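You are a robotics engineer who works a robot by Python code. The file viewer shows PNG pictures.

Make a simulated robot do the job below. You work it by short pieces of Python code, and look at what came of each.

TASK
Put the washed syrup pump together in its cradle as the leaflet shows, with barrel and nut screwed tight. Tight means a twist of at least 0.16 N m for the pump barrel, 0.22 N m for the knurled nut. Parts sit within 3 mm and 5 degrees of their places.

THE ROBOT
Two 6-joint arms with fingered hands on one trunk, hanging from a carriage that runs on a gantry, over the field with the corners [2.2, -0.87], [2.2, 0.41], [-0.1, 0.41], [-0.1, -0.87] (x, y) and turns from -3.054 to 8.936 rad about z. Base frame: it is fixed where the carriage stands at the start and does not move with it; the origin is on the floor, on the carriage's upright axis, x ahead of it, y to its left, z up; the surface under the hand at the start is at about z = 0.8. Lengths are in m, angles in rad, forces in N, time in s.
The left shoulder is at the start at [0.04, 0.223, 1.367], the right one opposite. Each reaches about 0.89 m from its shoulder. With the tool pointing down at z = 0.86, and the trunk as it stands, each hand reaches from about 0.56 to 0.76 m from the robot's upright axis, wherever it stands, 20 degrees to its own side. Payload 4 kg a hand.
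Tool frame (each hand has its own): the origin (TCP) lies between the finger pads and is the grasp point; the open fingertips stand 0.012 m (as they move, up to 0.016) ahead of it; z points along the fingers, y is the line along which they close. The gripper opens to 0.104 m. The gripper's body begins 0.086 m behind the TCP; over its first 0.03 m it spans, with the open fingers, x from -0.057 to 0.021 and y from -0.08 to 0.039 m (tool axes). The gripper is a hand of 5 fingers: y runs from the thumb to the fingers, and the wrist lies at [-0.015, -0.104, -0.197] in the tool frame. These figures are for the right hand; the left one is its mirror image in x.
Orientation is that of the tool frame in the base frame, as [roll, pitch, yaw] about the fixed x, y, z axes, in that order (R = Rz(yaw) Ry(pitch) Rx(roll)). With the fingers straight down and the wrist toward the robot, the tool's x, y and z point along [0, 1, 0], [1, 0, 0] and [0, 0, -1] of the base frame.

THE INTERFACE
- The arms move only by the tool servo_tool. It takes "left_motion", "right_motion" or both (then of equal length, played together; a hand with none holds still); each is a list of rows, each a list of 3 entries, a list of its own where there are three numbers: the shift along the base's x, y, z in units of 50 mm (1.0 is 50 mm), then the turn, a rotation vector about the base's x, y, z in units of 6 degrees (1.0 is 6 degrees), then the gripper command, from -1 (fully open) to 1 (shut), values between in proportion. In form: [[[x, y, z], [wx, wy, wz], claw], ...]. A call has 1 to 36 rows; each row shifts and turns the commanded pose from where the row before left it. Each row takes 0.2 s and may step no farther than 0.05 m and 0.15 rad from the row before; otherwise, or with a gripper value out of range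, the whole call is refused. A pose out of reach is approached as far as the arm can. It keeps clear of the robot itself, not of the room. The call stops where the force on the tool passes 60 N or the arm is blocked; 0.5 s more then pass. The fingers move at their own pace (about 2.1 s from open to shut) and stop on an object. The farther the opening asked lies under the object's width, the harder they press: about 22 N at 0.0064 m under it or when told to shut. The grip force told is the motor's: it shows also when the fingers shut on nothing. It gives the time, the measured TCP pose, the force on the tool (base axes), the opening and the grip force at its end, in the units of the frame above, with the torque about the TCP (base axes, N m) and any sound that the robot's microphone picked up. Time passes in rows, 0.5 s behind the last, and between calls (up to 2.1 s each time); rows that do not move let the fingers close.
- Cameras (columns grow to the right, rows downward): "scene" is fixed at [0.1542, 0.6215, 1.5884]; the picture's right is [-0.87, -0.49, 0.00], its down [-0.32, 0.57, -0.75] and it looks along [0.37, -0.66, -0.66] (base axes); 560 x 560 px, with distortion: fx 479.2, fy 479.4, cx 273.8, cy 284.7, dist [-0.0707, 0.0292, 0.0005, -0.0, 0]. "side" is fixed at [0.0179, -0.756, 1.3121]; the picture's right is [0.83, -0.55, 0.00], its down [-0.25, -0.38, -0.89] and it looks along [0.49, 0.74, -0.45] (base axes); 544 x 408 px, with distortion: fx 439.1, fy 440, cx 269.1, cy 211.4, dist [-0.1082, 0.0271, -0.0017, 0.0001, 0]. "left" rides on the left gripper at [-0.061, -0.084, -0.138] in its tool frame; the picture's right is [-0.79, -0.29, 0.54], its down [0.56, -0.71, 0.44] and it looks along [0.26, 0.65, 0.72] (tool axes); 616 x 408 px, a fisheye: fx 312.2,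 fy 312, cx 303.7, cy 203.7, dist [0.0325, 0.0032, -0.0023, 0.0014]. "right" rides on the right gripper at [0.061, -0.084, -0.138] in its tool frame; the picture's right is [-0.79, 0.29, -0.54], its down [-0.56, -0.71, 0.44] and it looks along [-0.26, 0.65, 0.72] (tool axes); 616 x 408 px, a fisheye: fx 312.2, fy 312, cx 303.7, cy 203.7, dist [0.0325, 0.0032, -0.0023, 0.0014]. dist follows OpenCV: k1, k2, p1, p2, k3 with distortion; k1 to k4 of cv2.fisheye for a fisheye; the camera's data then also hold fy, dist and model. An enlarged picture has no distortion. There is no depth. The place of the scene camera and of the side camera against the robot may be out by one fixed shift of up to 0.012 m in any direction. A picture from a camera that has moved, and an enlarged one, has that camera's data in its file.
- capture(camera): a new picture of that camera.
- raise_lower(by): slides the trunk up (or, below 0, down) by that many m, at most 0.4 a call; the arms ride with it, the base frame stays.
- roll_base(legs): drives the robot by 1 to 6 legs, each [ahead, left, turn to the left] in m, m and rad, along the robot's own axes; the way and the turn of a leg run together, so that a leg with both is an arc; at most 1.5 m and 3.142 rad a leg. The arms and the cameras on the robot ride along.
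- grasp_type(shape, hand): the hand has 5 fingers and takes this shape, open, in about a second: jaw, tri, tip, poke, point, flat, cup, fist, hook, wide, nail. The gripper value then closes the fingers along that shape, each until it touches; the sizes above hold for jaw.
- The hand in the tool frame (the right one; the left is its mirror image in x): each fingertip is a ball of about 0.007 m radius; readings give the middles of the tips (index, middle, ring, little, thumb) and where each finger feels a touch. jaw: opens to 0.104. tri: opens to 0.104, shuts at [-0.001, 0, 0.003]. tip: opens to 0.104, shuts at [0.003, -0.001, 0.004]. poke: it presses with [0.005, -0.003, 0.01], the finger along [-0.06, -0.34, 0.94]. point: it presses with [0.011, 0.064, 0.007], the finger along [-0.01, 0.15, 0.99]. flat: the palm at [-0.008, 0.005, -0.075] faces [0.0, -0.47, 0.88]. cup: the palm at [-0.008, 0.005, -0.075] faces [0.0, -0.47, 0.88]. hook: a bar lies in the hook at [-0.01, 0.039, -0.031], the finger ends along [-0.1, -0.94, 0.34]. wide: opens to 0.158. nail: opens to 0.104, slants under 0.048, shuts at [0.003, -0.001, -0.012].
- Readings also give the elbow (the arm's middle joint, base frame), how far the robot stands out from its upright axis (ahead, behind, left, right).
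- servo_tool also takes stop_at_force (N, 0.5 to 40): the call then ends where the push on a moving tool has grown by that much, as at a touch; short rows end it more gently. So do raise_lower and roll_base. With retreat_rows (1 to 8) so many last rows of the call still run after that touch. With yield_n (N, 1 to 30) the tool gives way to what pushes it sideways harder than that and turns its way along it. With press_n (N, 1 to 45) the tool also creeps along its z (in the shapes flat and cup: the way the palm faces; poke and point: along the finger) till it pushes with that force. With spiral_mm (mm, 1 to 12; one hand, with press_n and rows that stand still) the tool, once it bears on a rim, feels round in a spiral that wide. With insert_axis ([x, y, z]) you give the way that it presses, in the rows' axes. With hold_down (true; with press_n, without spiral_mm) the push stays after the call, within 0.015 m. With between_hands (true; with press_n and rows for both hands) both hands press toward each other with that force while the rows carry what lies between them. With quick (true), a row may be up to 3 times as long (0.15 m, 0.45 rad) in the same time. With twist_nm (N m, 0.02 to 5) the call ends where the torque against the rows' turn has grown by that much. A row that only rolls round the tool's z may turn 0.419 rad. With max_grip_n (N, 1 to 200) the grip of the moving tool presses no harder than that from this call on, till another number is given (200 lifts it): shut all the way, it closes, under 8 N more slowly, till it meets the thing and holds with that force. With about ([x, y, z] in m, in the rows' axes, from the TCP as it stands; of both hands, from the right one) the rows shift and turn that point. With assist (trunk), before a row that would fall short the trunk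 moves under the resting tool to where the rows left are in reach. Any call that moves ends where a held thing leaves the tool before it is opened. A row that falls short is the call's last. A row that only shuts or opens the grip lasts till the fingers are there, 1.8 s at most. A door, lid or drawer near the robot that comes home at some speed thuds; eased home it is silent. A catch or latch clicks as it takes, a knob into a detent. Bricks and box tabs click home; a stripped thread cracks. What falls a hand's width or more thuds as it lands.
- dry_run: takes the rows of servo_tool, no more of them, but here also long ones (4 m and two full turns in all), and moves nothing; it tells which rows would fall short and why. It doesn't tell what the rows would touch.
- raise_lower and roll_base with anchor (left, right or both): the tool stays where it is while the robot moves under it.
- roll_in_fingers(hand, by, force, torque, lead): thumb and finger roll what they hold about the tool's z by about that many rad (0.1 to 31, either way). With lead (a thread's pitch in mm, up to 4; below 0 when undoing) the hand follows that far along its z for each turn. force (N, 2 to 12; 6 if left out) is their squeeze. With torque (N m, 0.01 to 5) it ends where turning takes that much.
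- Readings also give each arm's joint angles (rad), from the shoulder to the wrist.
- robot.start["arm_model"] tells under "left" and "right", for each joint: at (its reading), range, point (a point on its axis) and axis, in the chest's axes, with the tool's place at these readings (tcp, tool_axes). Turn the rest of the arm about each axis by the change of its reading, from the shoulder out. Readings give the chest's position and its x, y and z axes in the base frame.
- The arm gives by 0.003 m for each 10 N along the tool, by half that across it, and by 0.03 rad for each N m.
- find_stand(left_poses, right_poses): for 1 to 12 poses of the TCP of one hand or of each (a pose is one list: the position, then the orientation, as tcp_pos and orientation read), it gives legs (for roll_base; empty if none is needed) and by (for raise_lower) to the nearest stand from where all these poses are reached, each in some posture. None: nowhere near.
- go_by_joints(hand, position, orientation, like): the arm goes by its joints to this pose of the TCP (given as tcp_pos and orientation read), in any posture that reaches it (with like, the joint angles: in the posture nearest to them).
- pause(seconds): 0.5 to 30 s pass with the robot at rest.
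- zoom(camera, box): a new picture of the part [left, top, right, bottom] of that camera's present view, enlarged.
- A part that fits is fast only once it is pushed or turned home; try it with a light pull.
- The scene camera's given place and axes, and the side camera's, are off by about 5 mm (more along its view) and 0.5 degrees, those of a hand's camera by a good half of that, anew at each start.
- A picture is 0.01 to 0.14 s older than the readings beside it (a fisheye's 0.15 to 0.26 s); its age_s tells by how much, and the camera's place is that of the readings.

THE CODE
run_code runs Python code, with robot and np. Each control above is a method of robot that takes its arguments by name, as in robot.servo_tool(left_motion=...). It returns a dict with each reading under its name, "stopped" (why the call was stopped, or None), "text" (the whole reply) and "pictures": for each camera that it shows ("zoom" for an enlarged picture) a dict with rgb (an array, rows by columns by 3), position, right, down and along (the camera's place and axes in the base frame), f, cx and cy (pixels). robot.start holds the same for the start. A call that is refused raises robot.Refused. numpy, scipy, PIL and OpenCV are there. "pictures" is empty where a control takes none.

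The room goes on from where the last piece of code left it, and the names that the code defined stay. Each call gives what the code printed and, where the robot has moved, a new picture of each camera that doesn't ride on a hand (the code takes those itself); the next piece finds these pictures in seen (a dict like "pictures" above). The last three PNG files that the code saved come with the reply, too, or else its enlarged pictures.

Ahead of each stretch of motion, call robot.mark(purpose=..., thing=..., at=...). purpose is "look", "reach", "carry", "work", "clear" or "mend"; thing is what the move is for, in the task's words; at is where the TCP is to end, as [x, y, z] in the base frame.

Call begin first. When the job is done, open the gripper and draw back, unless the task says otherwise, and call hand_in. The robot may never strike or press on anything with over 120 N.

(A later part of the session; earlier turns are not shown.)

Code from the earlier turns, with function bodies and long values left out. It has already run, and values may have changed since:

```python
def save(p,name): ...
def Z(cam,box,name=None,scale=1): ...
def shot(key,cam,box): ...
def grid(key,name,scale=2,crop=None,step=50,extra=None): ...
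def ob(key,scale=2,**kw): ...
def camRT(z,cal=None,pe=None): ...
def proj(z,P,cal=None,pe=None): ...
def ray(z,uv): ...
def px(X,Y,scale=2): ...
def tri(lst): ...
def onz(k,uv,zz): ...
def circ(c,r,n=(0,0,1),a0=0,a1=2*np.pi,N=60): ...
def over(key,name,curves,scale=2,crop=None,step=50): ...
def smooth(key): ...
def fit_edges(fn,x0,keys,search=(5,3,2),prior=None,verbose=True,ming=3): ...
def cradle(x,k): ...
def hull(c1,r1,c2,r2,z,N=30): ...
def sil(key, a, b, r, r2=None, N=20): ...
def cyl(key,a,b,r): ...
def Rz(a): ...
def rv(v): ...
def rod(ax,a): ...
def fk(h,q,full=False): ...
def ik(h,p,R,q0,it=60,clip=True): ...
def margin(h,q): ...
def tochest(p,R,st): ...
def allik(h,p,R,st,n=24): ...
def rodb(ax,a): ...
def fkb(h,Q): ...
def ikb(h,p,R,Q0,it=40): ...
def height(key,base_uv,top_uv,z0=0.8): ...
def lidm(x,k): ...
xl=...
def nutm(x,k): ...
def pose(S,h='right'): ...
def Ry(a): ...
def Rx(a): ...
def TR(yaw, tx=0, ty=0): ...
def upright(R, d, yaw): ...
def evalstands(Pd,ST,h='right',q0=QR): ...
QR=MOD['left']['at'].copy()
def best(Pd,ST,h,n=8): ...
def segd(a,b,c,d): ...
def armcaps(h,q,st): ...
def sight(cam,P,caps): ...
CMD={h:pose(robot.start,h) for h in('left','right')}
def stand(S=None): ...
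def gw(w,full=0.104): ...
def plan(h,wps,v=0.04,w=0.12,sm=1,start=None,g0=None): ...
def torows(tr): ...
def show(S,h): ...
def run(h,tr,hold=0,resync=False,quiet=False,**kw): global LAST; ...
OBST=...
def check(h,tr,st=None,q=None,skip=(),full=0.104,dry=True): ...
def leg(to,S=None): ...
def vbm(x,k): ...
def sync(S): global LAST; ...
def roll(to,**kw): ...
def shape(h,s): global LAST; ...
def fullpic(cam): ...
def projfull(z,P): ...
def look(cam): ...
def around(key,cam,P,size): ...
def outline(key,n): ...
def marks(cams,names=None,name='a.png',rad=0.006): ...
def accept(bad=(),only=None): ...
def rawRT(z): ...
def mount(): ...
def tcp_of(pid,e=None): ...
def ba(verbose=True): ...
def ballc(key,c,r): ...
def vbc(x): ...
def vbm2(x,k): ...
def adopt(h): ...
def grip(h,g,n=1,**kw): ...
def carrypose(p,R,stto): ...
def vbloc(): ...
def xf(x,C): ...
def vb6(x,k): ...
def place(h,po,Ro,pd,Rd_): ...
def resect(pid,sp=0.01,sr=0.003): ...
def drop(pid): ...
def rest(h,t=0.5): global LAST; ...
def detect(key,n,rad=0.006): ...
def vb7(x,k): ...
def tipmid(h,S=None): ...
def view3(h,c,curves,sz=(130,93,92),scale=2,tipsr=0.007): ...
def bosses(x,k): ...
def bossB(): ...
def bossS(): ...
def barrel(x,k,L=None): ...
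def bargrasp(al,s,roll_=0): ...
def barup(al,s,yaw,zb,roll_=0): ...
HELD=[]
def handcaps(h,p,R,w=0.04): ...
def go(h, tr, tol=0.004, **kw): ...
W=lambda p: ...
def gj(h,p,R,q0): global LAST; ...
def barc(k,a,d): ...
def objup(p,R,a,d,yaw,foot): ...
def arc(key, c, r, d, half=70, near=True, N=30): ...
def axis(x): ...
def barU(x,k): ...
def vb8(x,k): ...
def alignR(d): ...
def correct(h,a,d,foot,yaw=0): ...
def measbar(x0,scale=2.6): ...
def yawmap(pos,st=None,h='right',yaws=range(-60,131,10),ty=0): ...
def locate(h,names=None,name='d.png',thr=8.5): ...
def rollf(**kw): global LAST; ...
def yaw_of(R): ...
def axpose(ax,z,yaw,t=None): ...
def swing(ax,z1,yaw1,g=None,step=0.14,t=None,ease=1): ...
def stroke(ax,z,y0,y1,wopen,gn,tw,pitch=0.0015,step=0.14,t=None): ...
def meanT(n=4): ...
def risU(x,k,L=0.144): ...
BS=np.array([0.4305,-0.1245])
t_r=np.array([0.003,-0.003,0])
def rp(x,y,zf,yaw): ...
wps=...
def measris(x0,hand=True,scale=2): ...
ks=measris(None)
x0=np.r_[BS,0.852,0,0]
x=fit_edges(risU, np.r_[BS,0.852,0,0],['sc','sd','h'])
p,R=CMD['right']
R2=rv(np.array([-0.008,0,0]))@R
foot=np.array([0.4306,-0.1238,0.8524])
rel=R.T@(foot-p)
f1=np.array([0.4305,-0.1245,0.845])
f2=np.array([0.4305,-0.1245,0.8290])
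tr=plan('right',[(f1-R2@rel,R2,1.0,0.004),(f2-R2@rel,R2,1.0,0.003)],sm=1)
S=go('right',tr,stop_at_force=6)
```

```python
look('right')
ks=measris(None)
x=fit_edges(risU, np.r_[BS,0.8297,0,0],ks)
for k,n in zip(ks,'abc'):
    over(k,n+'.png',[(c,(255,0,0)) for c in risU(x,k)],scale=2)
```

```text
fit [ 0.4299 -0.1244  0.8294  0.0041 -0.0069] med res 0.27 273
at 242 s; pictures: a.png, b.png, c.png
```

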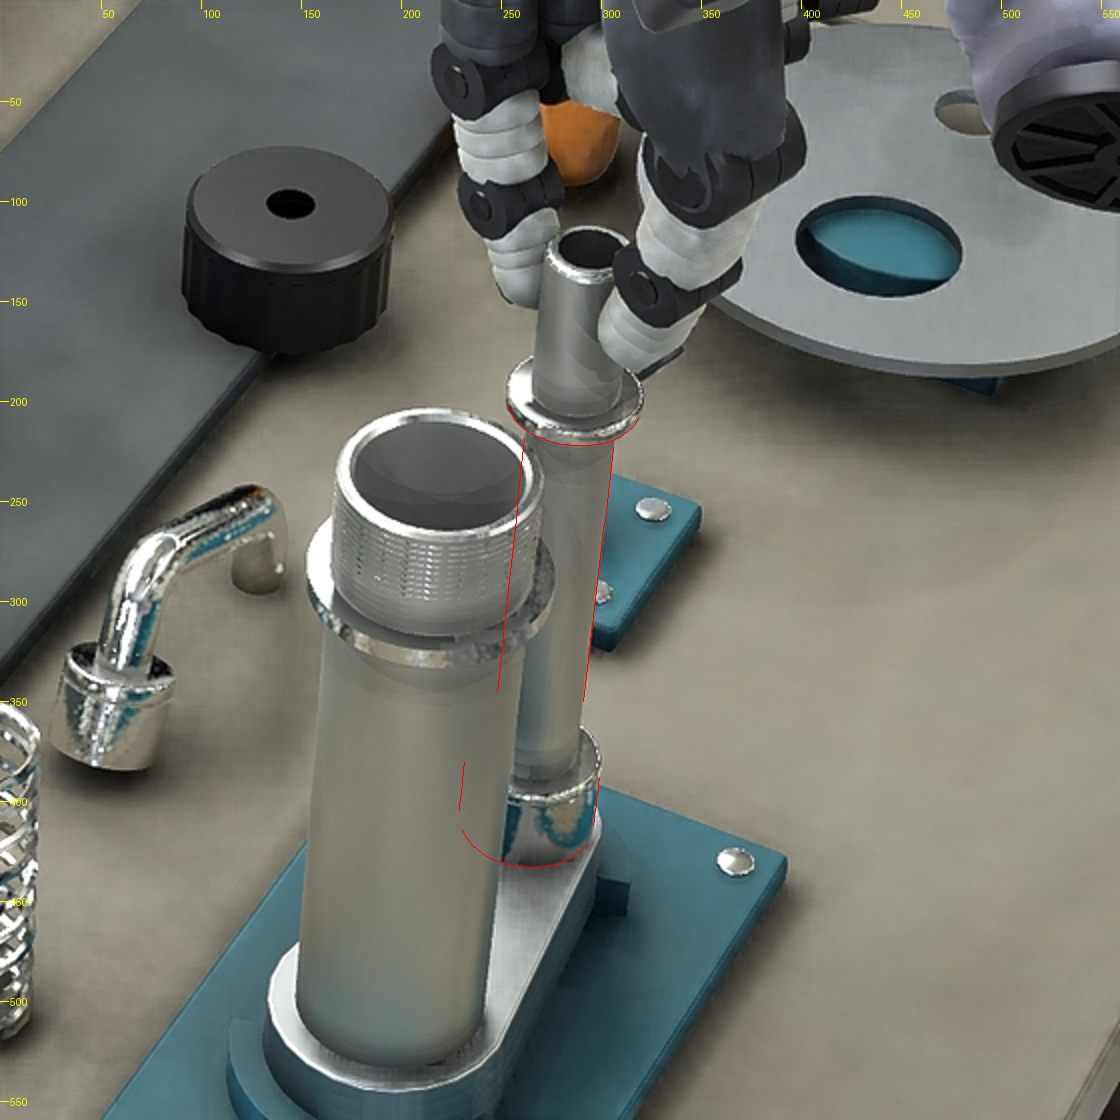

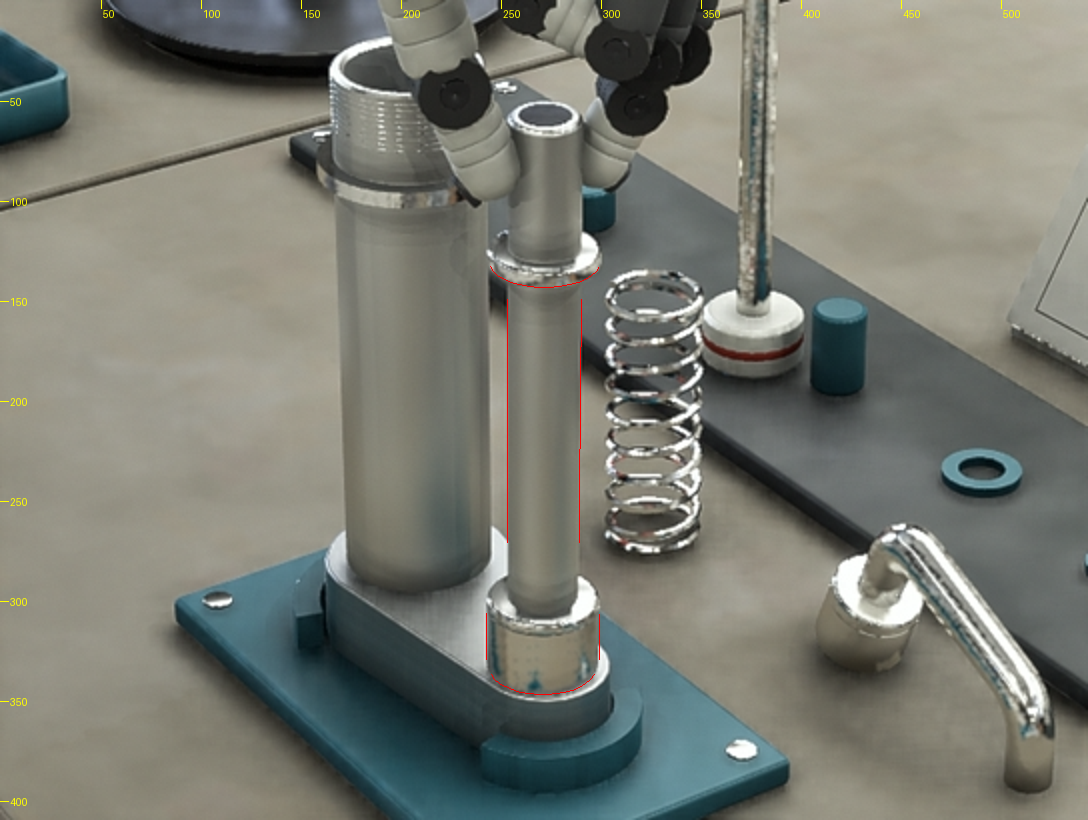

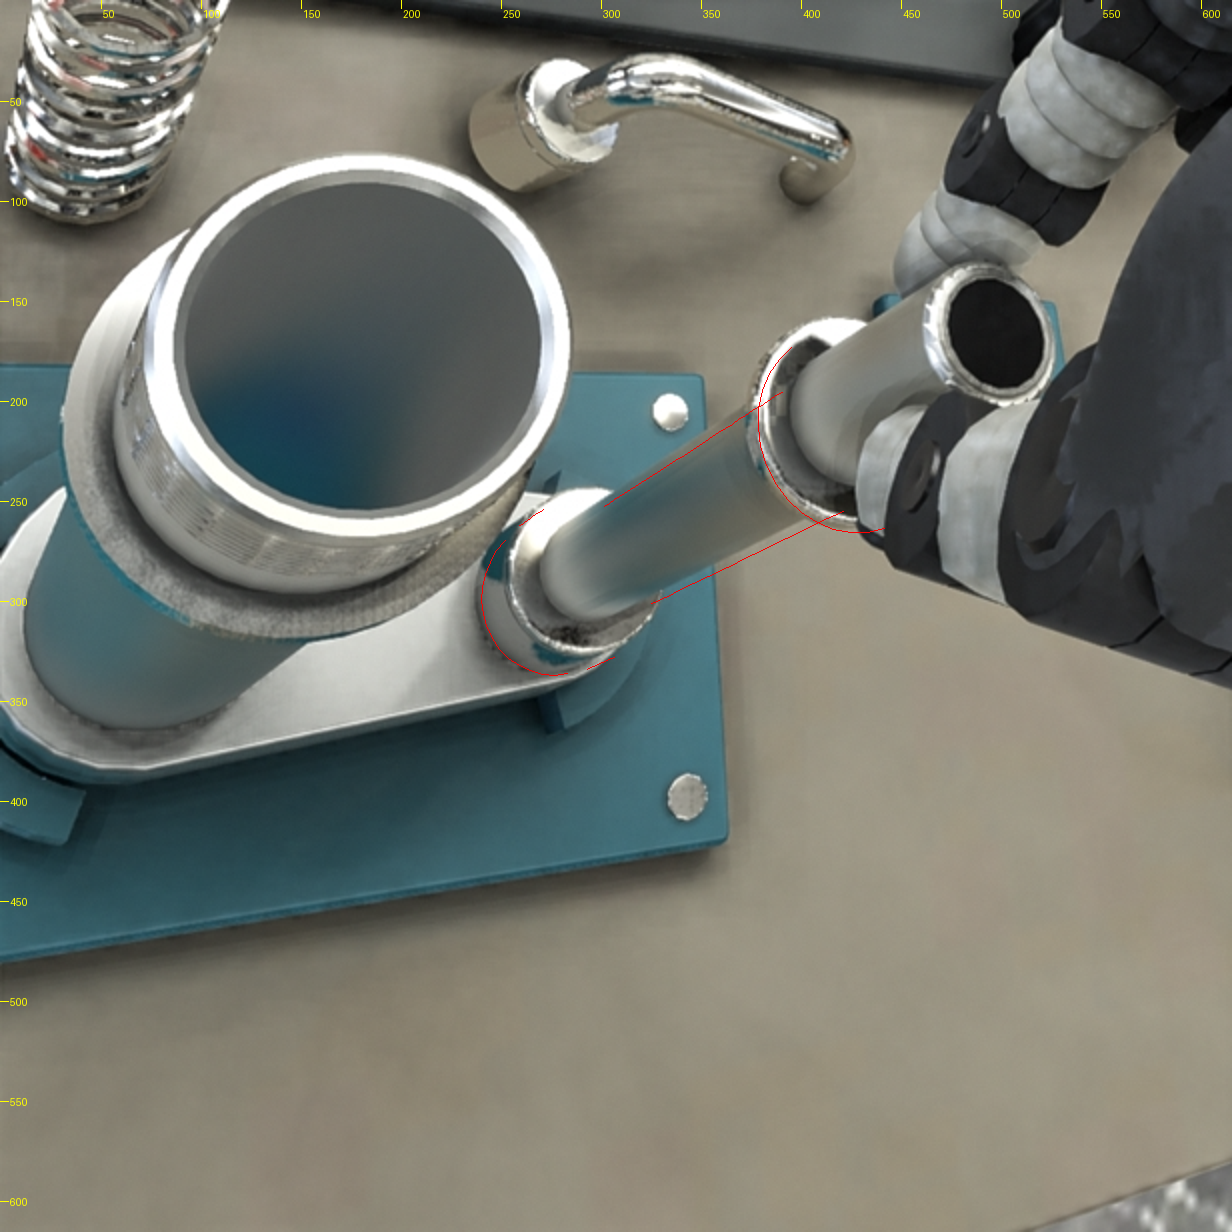

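```python
p,R=CMD['right']
robot.mark(purpose='work',thing='riser tube',at=list(p+[0,0,-0.002]))
tr=[(p+np.array([0,0,-0.0008*i]),R,1.0) for i in range(0,5)]
S=go('right',tr,stop_at_force=6)
print([l for l in S['text'].split('\n') if 'sound' in l or 'right_f' in l or 'stop' in l])
look('right'); ks=measris(None)
x=fit_edges(risU, np.r_[BS,0.8297,0,0],['sc','sd'])
```

```text
t=243.3 right p [ 0.4306 -0.1293  0.9677] err mm [0. 0. 0.] deg [0. 0. 0.] F [-1.3, -0.2, 1.4] T [-0.01, -0.02, 0.01] w 0.0078 ff 12.3 stopped stopped in row 4 (right hand): the force on the tool changed by as much as was asked; the commanded pose now lies on the row's line, as far along as the tool got
    ["right joints allow a turn about the tool's z of: [1.047, -2.443]", 'heard: snap', "stopped in row 4 (right hand): the force on the tool changed by as much as was asked; the commanded pose now lies on the row's line, as far along as the tool got", 'right_touch: [[0.0061, 0.0053, 0.0051], -, -, -, [0.0015, -0.0105, 0.0036]]']
['right_force: [-1.3, -0.2, 1.4]', 'right_finger_force: 12.3', 'right_fingertips: [[0.0059, 0.0094, 0.0049], [-0.0104, -0.0025, -0.0579], [-0.0267, -0.0048, -0.066], [-0.0421, -0.007, -0.0713], [0.0001, -0.016, 0.0038]]', "stopped in row 4 (right hand): the force on the tool changed by as much as was asked; the commanded pose now lies on the row's line, as far along as the tool got"]
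fit [ 0.4306 -0.1247  0.8297  0.0001  0.0013] med res 0.27 192
at 243 s; pictures: scene, side, 658_zoom.png, 659_zoom.png, 660_zoom.png
```

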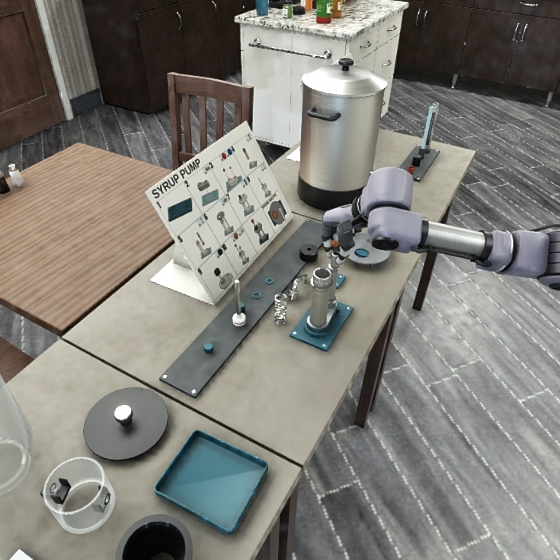

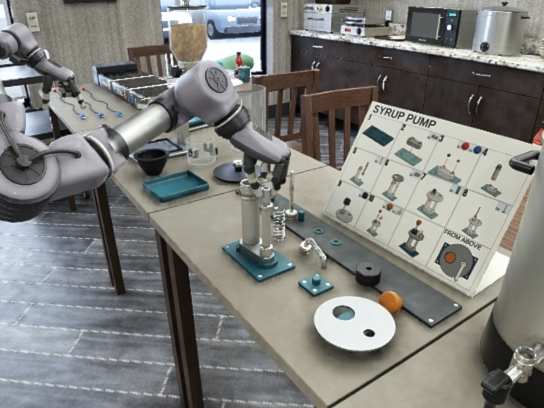

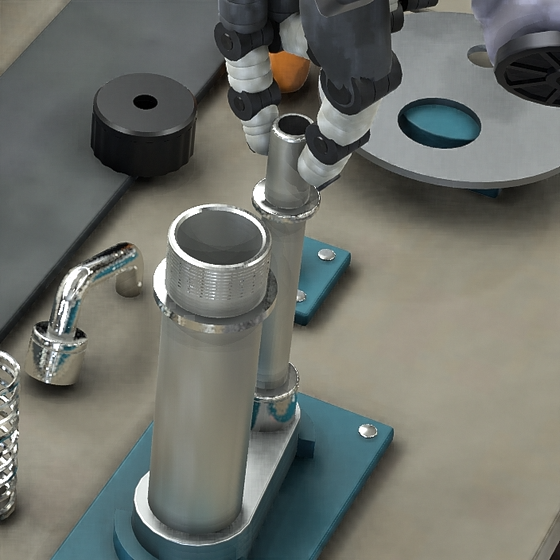

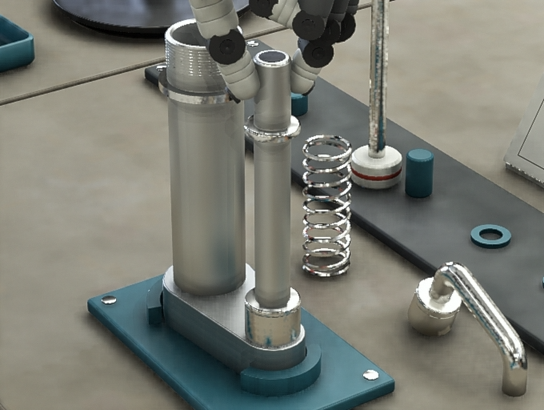

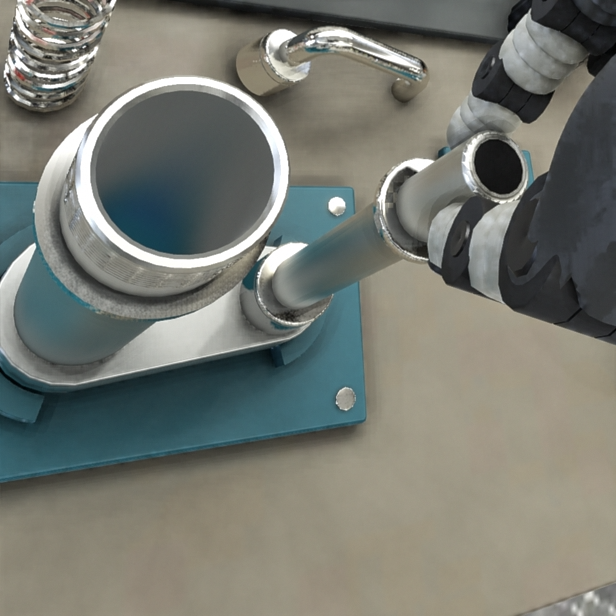

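```python
print(xl)
look('scene');look('side')
c=np.array([0.45,-0.369,0.82])
around('sc_lid2','scene',c,100); around('sd_lid2','side',c,140)
xl2=fit_edges(lidm,xl+np.r_[-0.0007,0,0.003,np.zeros(len(xl)-3)],['sc_lid2','sd_lid2'])
over('sc_lid2','a.png',[(c_,(255,0,0)) for c_ in lidm(xl2,'sc_lid2')],scale=2)
over('sd_lid2','b.png',[(c_,(255,0,0)) for c_ in lidm(xl2,'sd_lid2')],scale=2)
```

```text
[ 0.4419 -0.3694  0.8235  0.0659  0.4419 -0.3435  0.0191  0.442  -0.4033  0.0091]
fit [ 0.4411 -0.3704  0.8264  0.0661  0.4411 -0.3443  0.0191  0.4411 -0.4044  0.0091] med res 0.23 381
at 243 s; pictures: a.png, b.png
```

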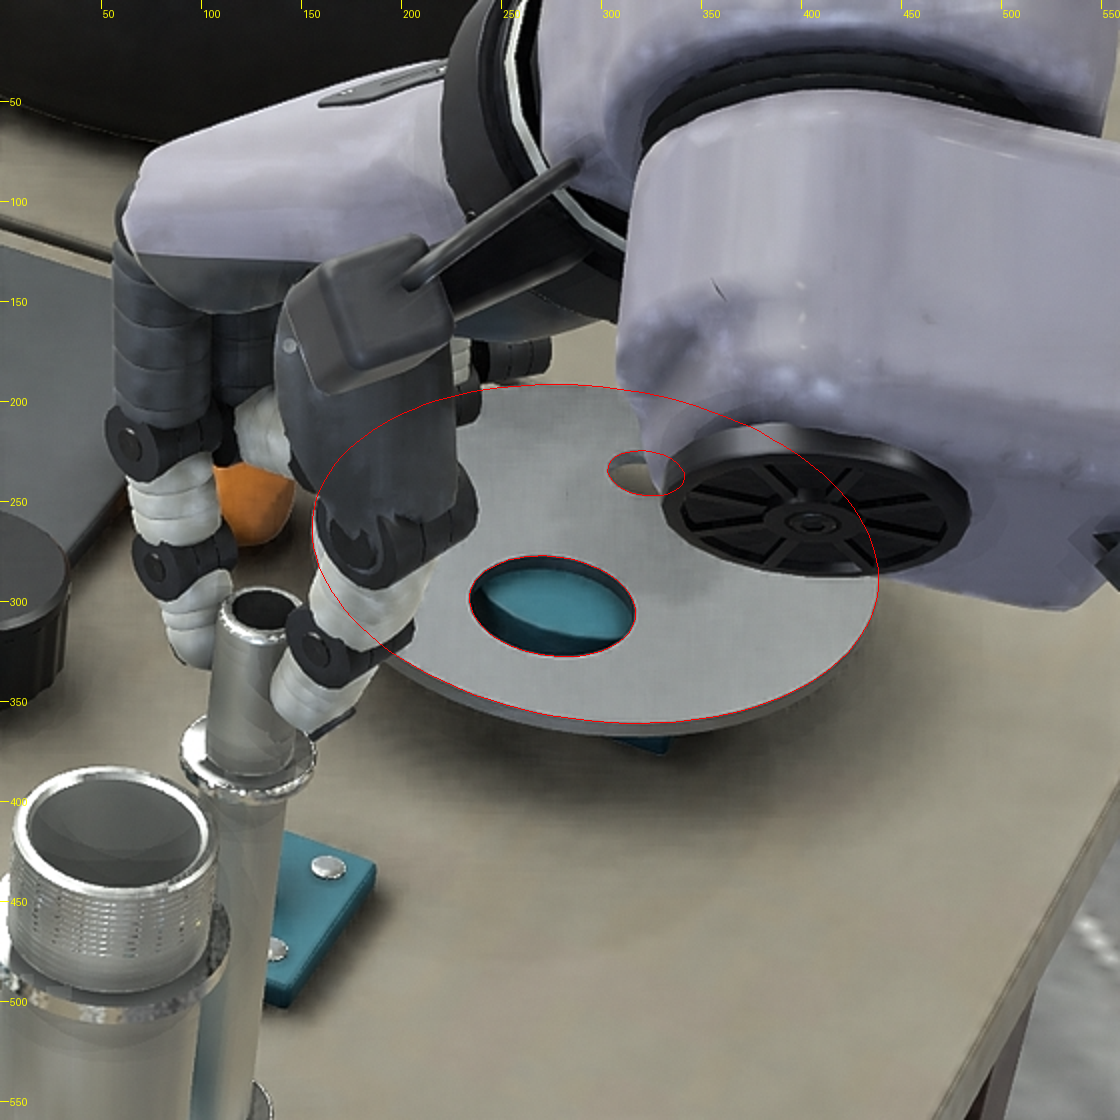

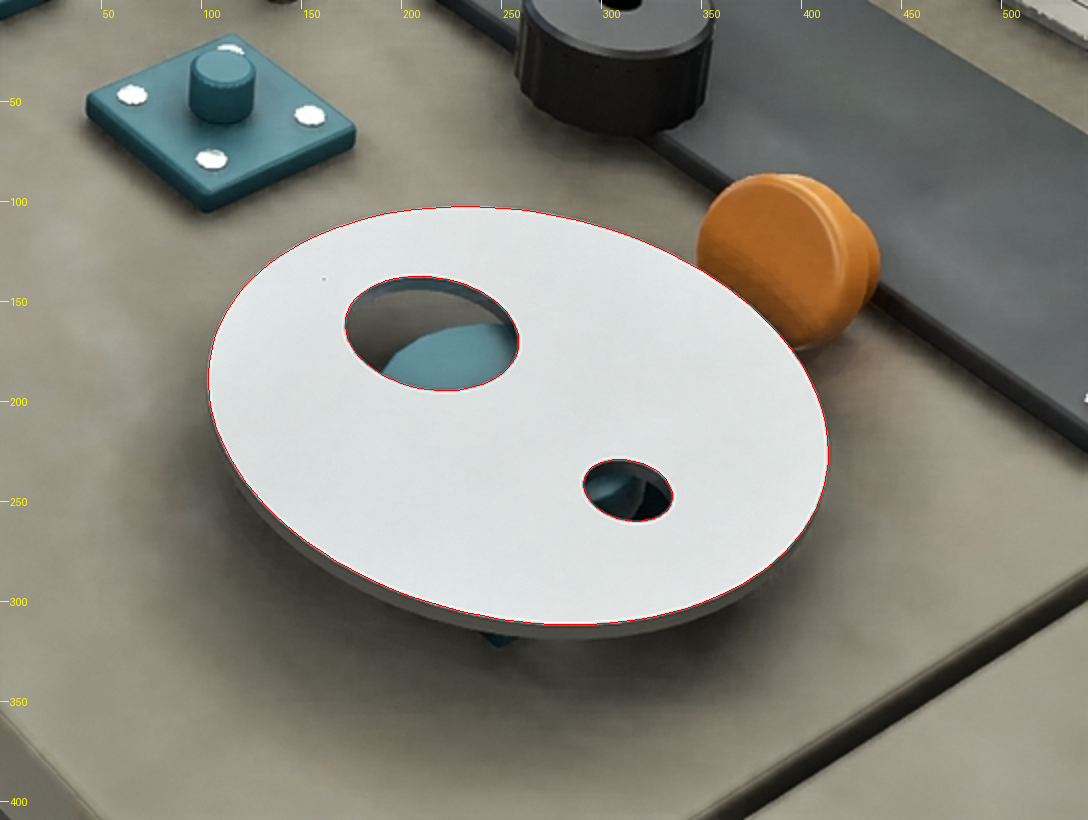

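```python
xl=xl2.copy()
print(stand())
Y=range(-120,131,10)
for P in [(0.441,-0.370,0.815),(0.441,-0.370,0.90),(0.436,-0.25,0.98),(0.431,-0.091,0.99),(0.431,-0.091,0.936),(0.431,-0.125,1.01)]:
    yawmap(np.array(P),yaws=Y)
print(QR); print(robot.start['arm_model']['right'])
```

```text
(-0.0786, 0.2764, 0.179, 1.3652)
[ 0.441 -0.37   0.815] -120:-- -110:-- -100:0.12 -90:0.34 -80:0.45 -70:0.53 -60:0.56 -50:0.55 -40:0.49 -30:0.42 -20:0.35 -10:0.29 0:0.17 10:-- 20:-- 30:-- 40:-- 50:-- 60:-- 70:-- 80:-- 90:-- 100:-- 110:-- 120:-- 130:--
[ 0.441 -0.37   0.9  ] -120:0.29 -110:0.43 -100:0.52 -90:0.58 -80:0.61 -70:0.63 -60:0.62 -50:0.59 -40:0.53 -30:0.47 -20:0.42 -10:0.39 0:0.38 10:0.35 20:0.26 30:-- 40:-- 50:-- 60:-- 70:-- 80:-- 90:-- 100:-- 110:-- 120:-- 130:--
[ 0.436 -0.25   0.98 ] -120:-- -110:0.02 -100:0.09 -90:0.18 -80:0.27 -70:0.39 -60:0.47 -50:0.37 -40:0.22 -30:-- -20:-- -10:-- 0:-- 10:-- 20:-- 30:0.06 40:0.24 50:0.33 60:0.37 70:0.38 80:0.32 90:0.16 100:0.04 110:-- 120:-- 130:--
[ 0.431 -0.091  0.99 ] -120:-- -110:-- -100:-- -90:-- -80:0.06 -70:0.13 -60:0.21 -50:0.28 -40:0.37 -30:0.44 -20:0.41 -10:0.40 0:0.37 10:0.31 20:0.26 30:0.25 40:0.29 50:0.35 60:0.42 70:0.48 80:0.53 90:0.36 100:0.19 110:0.04 120:-- 130:--
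[ 0.431 -0.091  0.936] -120:-- -110:-- -100:0.03 -90:0.11 -80:0.20 -70:0.28 -60:0.36 -50:0.45 -40:0.53 -30:0.56 -20:0.54 -10:0.53 0:0.53 10:0.54 20:0.56 30:0.54 40:0.54 50:0.55 60:0.57 70:0.60 80:0.54 90:0.38 100:0.22 110:0.08 120:-- 130:--
[ 0.431 -0.125  1.01 ] -120:-- -110:-- -100:-- -90:-- -80:0.01 -70:0.09 -60:0.17 -50:0.27 -40:0.38 -30:0.40 -20:0.30 -10:0.13 0:-- 10:-- 20:-- 30:-- 40:-- 50:0.15 60:0.30 70:0.40 80:0.47 90:0.35 100:0.17 110:0.01 120:-- 130:--
[ 0.4705  0.4548  0.      1.6472  0.45   -1.4643  0.0335]
{'at': [-0.83182, 2.05582, 0.0, 2.23297, 0.14155, -0.62326, 1.94238], 'range': [[-1.15192, 2.96706], [-0.40143, 2.56563], [0.0, 0.0], [0.03491, 2.51327], [-2.86234, 2.86234], [-2.00713, 2.00713], [-3.00197, 3.00197]], 'point': [[0.04, -0.1523, 0.0], [0.04, -0.223, 0.0], [0.0756, -0.3143, 0.0324], [0.179, -0.5274, 0.0857], [0.2313, -0.4948, 0.0027], [0.3449, -0.3579, -0.1252], [0.378, -0.3579, -0.1691]], 'axis': [[0.0, -1.0, 0.0], [-0.6735, 0.0, 0.7391], [0.0, 0.0, 0.0], [0.6539, 0.4662, 0.5959], [0.3194, 0.5439, -0.776], [0.7442, 0.363, 0.5607], [0.6018, 0.0, -0.7987]], 'slides': [False, False, False, False, False, False, False], 'tcp': [0.4494, -0.3428, -0.3224], 'tool_axes': [[0.0, 1.0, 0.0], [1.0, 0.0, 0.0], [0.0, 0.0, -1.0]]}
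at 243 s; pictures: none, as the robot has not moved
```

```python
HELD.clear()
RS=np.array([0.4306,-0.1247]); BAX=np.array([0.4318,-0.0646])
OBST['riser']=(np.r_[RS,0.83],np.r_[RS,0.968],0.009)
print(OBST['barrel'],OBST['spring'],OBST['piston'],OBST['nut'],OBST['spout'])
OBST['barrel']=(np.r_[BAX,0.83],np.r_[BAX,0.95],0.021)
p,R=CMD['right']
robot.mark(purpose='clear',thing='riser tube',at=[0.43,-0.135,1.0])
S=grip('right',gw(0.035))
p,R=CMD['right']
LY=-50
tr=plan('right',[(p+[0,0,0.03],TR(-36),gw(0.06),0.02),((0.434,-0.19,0.995),TR(-48),-1.0),((0.441,-0.33,0.93),TR(-54),-1.0),((0.441,-0.3704,0.875),TR(LY),-1.0)],sm=2)
check('right',tr)
```

```text
([np.float64(0.4317), np.float64(-0.0641), 0.84], [np.float64(0.4317), np.float64(-0.0641), 0.95], 0.0225) ([0.517, -0.0475, 0.8], [0.517, -0.0475, 0.864], 0.014) ([0.5905, 0.007, 0.81], [0.5905, 0.007, 0.921], 0.005) ([0.5623, -0.281, 0.81], [0.5623, -0.281, 0.815], 0.024) ([0.527, -0.14, 0.83], [0.523, -0.205, 0.82], 0.012)
t=244.9 right p [ 0.4314 -0.1296  0.9672] err mm [ 0.8 -0.3 -0.5] deg [ 0.06  0.1  -0.  ] F [-0.7, -0.3, 0.0] T [0.05, 0.01, -0.03] w 0.0352 ff 0.0 stopped None
    ["right joints allow a turn about the tool's z of: [1.047, -2.443]", 'right_mean force: [-0.53, 0.07, 0.77]']
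rows 11 margin 0.48 sv 0.054 ikerr 0.0000 dq 0.16 q [-0.02  0.86  0.    1.19  0.34 -0.88  1.02] {'riser': (0.004, 'th1', 0), 'barrel': (0.028, 'th1', 0)}
  dry: every row is in reach
right fingertips at the last pose, as now bent (base frame): [[0.463, -0.384, 0.87], [0.431, -0.374, 0.922], [0.417, -0.382, 0.93], [0.403, -0.39, 0.937], [0.425, -0.35, 0.871]]
at 245 s; pictures: scene, side
```

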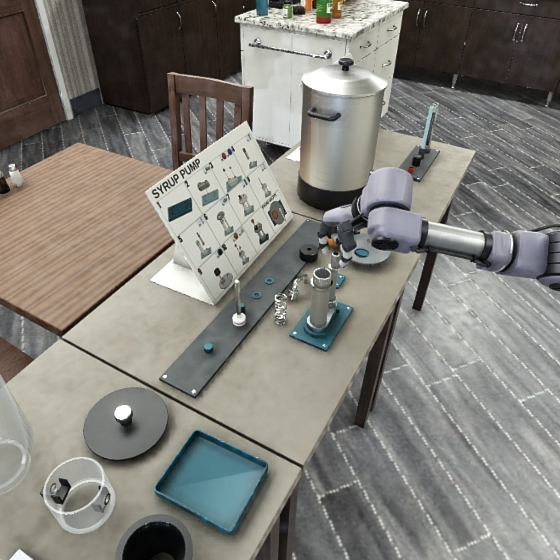

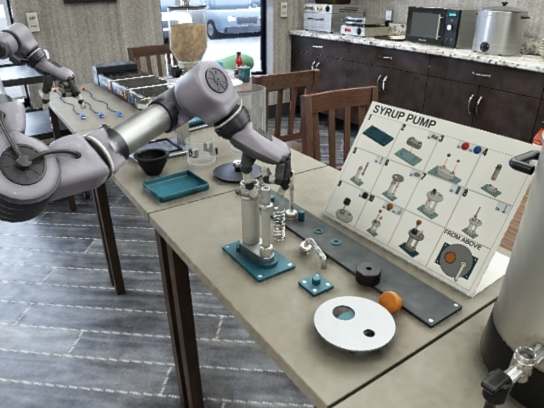

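```python
robot.mark(purpose='reach',thing='lid',at=[0.441,-0.370,0.82])
tr=plan('right',[(p+[0,0,0.035],TR(-38),gw(0.06),0.018),((0.434,-0.19,1.0),TR(-50),-1.0),((0.441,-0.33,0.93),TR(-54),-1.0),((0.441,-0.3704,0.875),TR(LY),-1.0)],sm=2)
check('right',tr,dry=False)
S=go('right',tr)
S=shape('right','wide')
print(S['right_fingertips'],S['right_width'])
rest('right')
look('right')
tips=view3('right',np.array([0.441,-0.37,0.84]),lambda k:[(c_,(255,0,0)) for c_ in lidm(xl,k)],sz=(380,130,150),scale=2)
print(tips)
```

```text
rows 12 margin 0.46 sv 0.053 ikerr 0.0000 dq 0.15 q [-0.02  0.86  0.    1.19  0.34 -0.88  1.02] {'riser': (0.004, 'th1', 0), 'barrel': (0.028, 'th1', 0)}
t=247.7 right p [ 0.441  -0.3707  0.8754] err mm [ 0.  -0.3  0.4] deg [-0.02  0.06  0.11] F [0.0, -0.3, -0.2] T [0.0, 0.03, 0.02] w 0.0941 ff 0.0 stopped None
    ["right joints allow a turn about the tool's z of: [1.222, -1.222]"]
wide [[0.0142, 0.0847, -0.0158], [-0.0095, 0.0809, -0.0125], [-0.0329, 0.0803, -0.0161], [-0.0581, 0.0688, -0.0294], [-0.0001, -0.0838, -0.0135]] 0.155
[[0.0142, 0.0847, -0.0158], [-0.0095, 0.0809, -0.0125], [-0.0329, 0.0803, -0.0161], [-0.0581, 0.0688, -0.0294], [-0.0001, -0.0838, -0.0135]] 0.155
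t=249.2 right p [ 0.4412 -0.3702  0.8754] err mm [0.2 0.2 0.4] deg [-0.11 -0.01  0.11] F [0.7, -0.1, 0.2] T [-0.02, -0.03, 0.01] w 0.1573 ff 0.1 stopped None
    ['right_mean force: [0.28, -0.05, -0.01]']
[[ 0.5066 -0.4268  0.8914]
 [ 0.4887 -0.4421  0.8902]
 [ 0.4704 -0.458   0.8941]
 [ 0.4447 -0.468   0.9141]
 [ 0.3871 -0.3063  0.8885]]
at 249 s; pictures: scene, side, a.png, b.png, c.png
```

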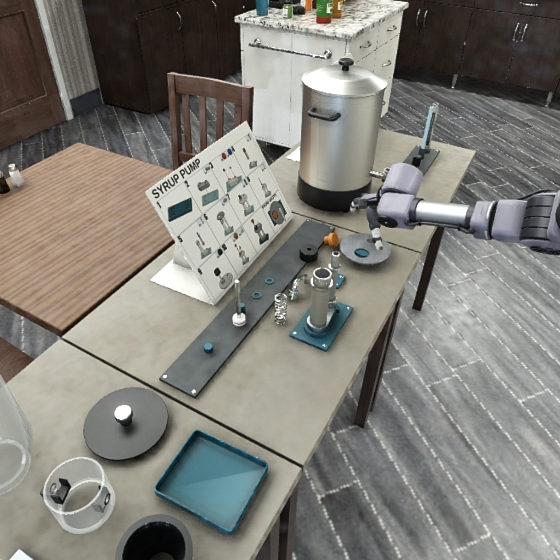

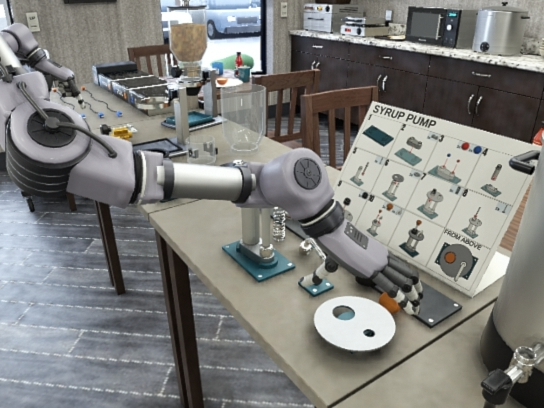

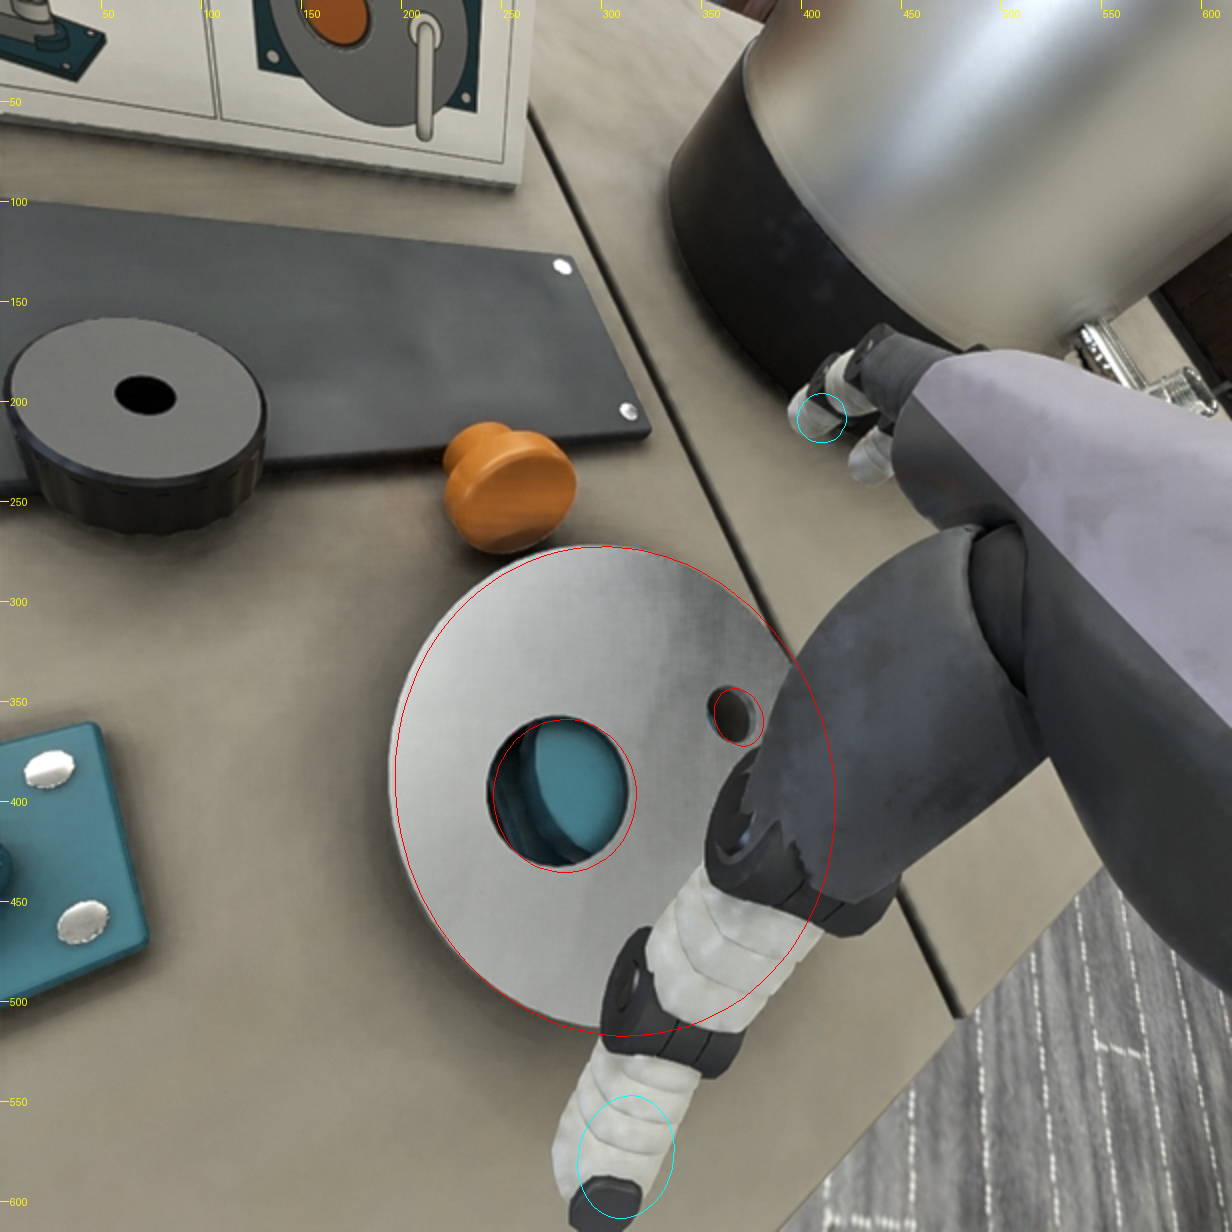

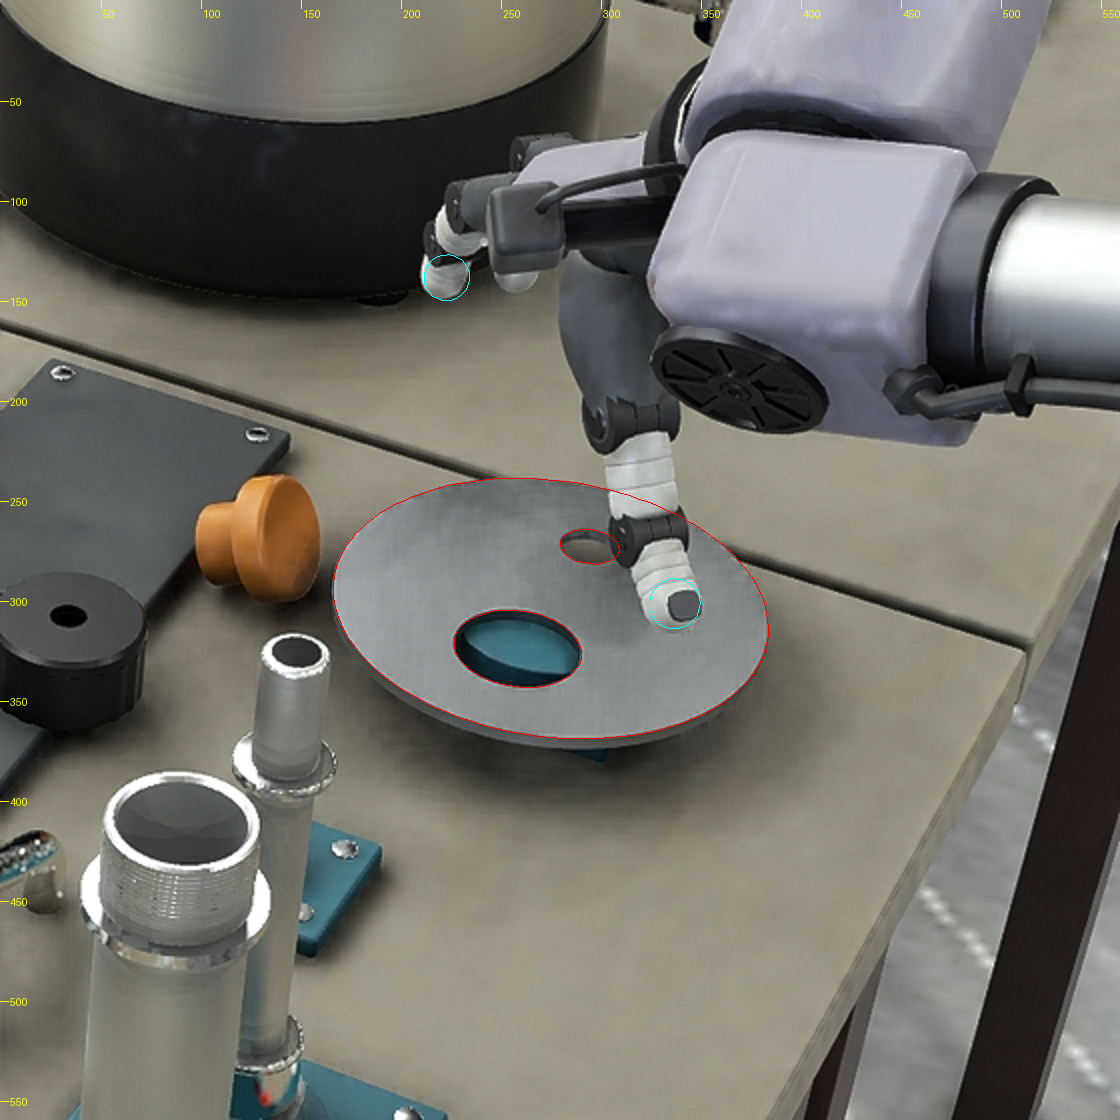

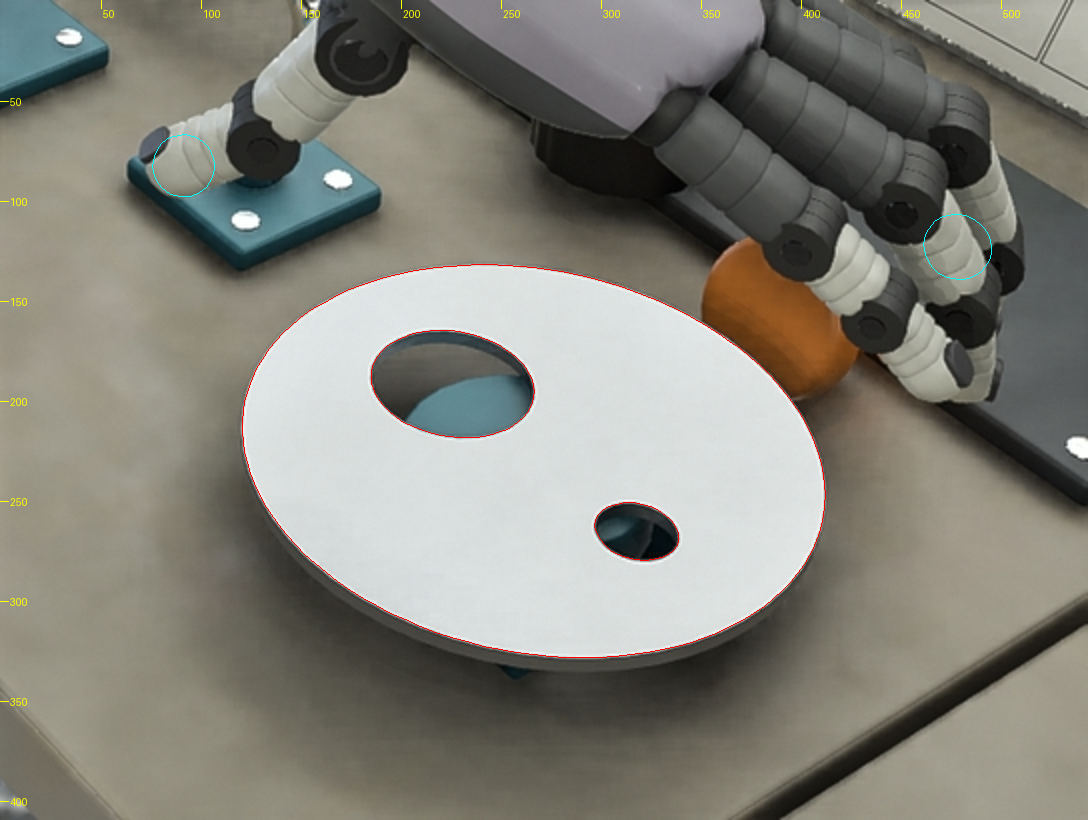

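```python
p0=CMD['right'][0].copy()
locate('right'); print(CMD['right'][0]-p0)
p,R=CMD['right']
def ontool(key,uv,xt,p=p,R=R):
    a=onz(key,uv,0.8); b=onz(key,uv,0.95); a=R.T@(a-p); b=R.T@(b-p); s=(xt-a[0])/(b[0]-a[0]); return a+s*(b-a)
for n,uv,xt in [('thIP',(263,148),-0.008),('thMCP',(357,57),-0.009),('thtip',(183,165),0),('th pad low',(190,198),0),('th pad near ip',(228,180),0),('litPIP',(805,255),-0.064),('litDIP',(872,328),-0.065),('ringPIP',(903,214),-0.04),('ringDIP',(960,320),-0.04),('midPIP',(958,152),-0.017),('midDIP',(1003,268),-0.017)]:
    print(n,ontool('sd',px(*uv,2),xt).round(4))
around('sd2','side',np.array([0.40,-0.32,0.90]),70); over('sd2','a.png',[],scale=2)
around('sd3','side',np.array([0.48,-0.44,0.90]),70); over('sd3','b.png',[],scale=2)
```

```text
locate [ 0.4414 -0.3694  0.8751] -read [ 0.2  0.8 -0.3] -cmd [0.4 1.  0.1] [('k_pm', 0.4), ('k_mm', 0.4), ('p_pp', 0.2), ('p_pm', 0.3), ('p_mp', 0.3), ('p_mm', 0.4)]
[0.0004 0.001  0.0001]
thIP [-0.008  -0.0642 -0.0272]
thMCP [-0.009  -0.0448 -0.0558]
thtip [ 0.     -0.0835 -0.013 ]
th pad low [ 0.     -0.0815 -0.0041]
th pad near ip [ 0.     -0.0729 -0.0109]
litPIP [-0.064   0.0501 -0.0638]
litDIP [-0.065   0.0644 -0.05  ]
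ringPIP [-0.04    0.0687 -0.0599]
ringDIP [-0.04    0.083  -0.0365]
midPIP [-0.017   0.0793 -0.0609]
midDIP [-0.017   0.0921 -0.0341]
at 249 s; pictures: d.png, a.png, b.png
```

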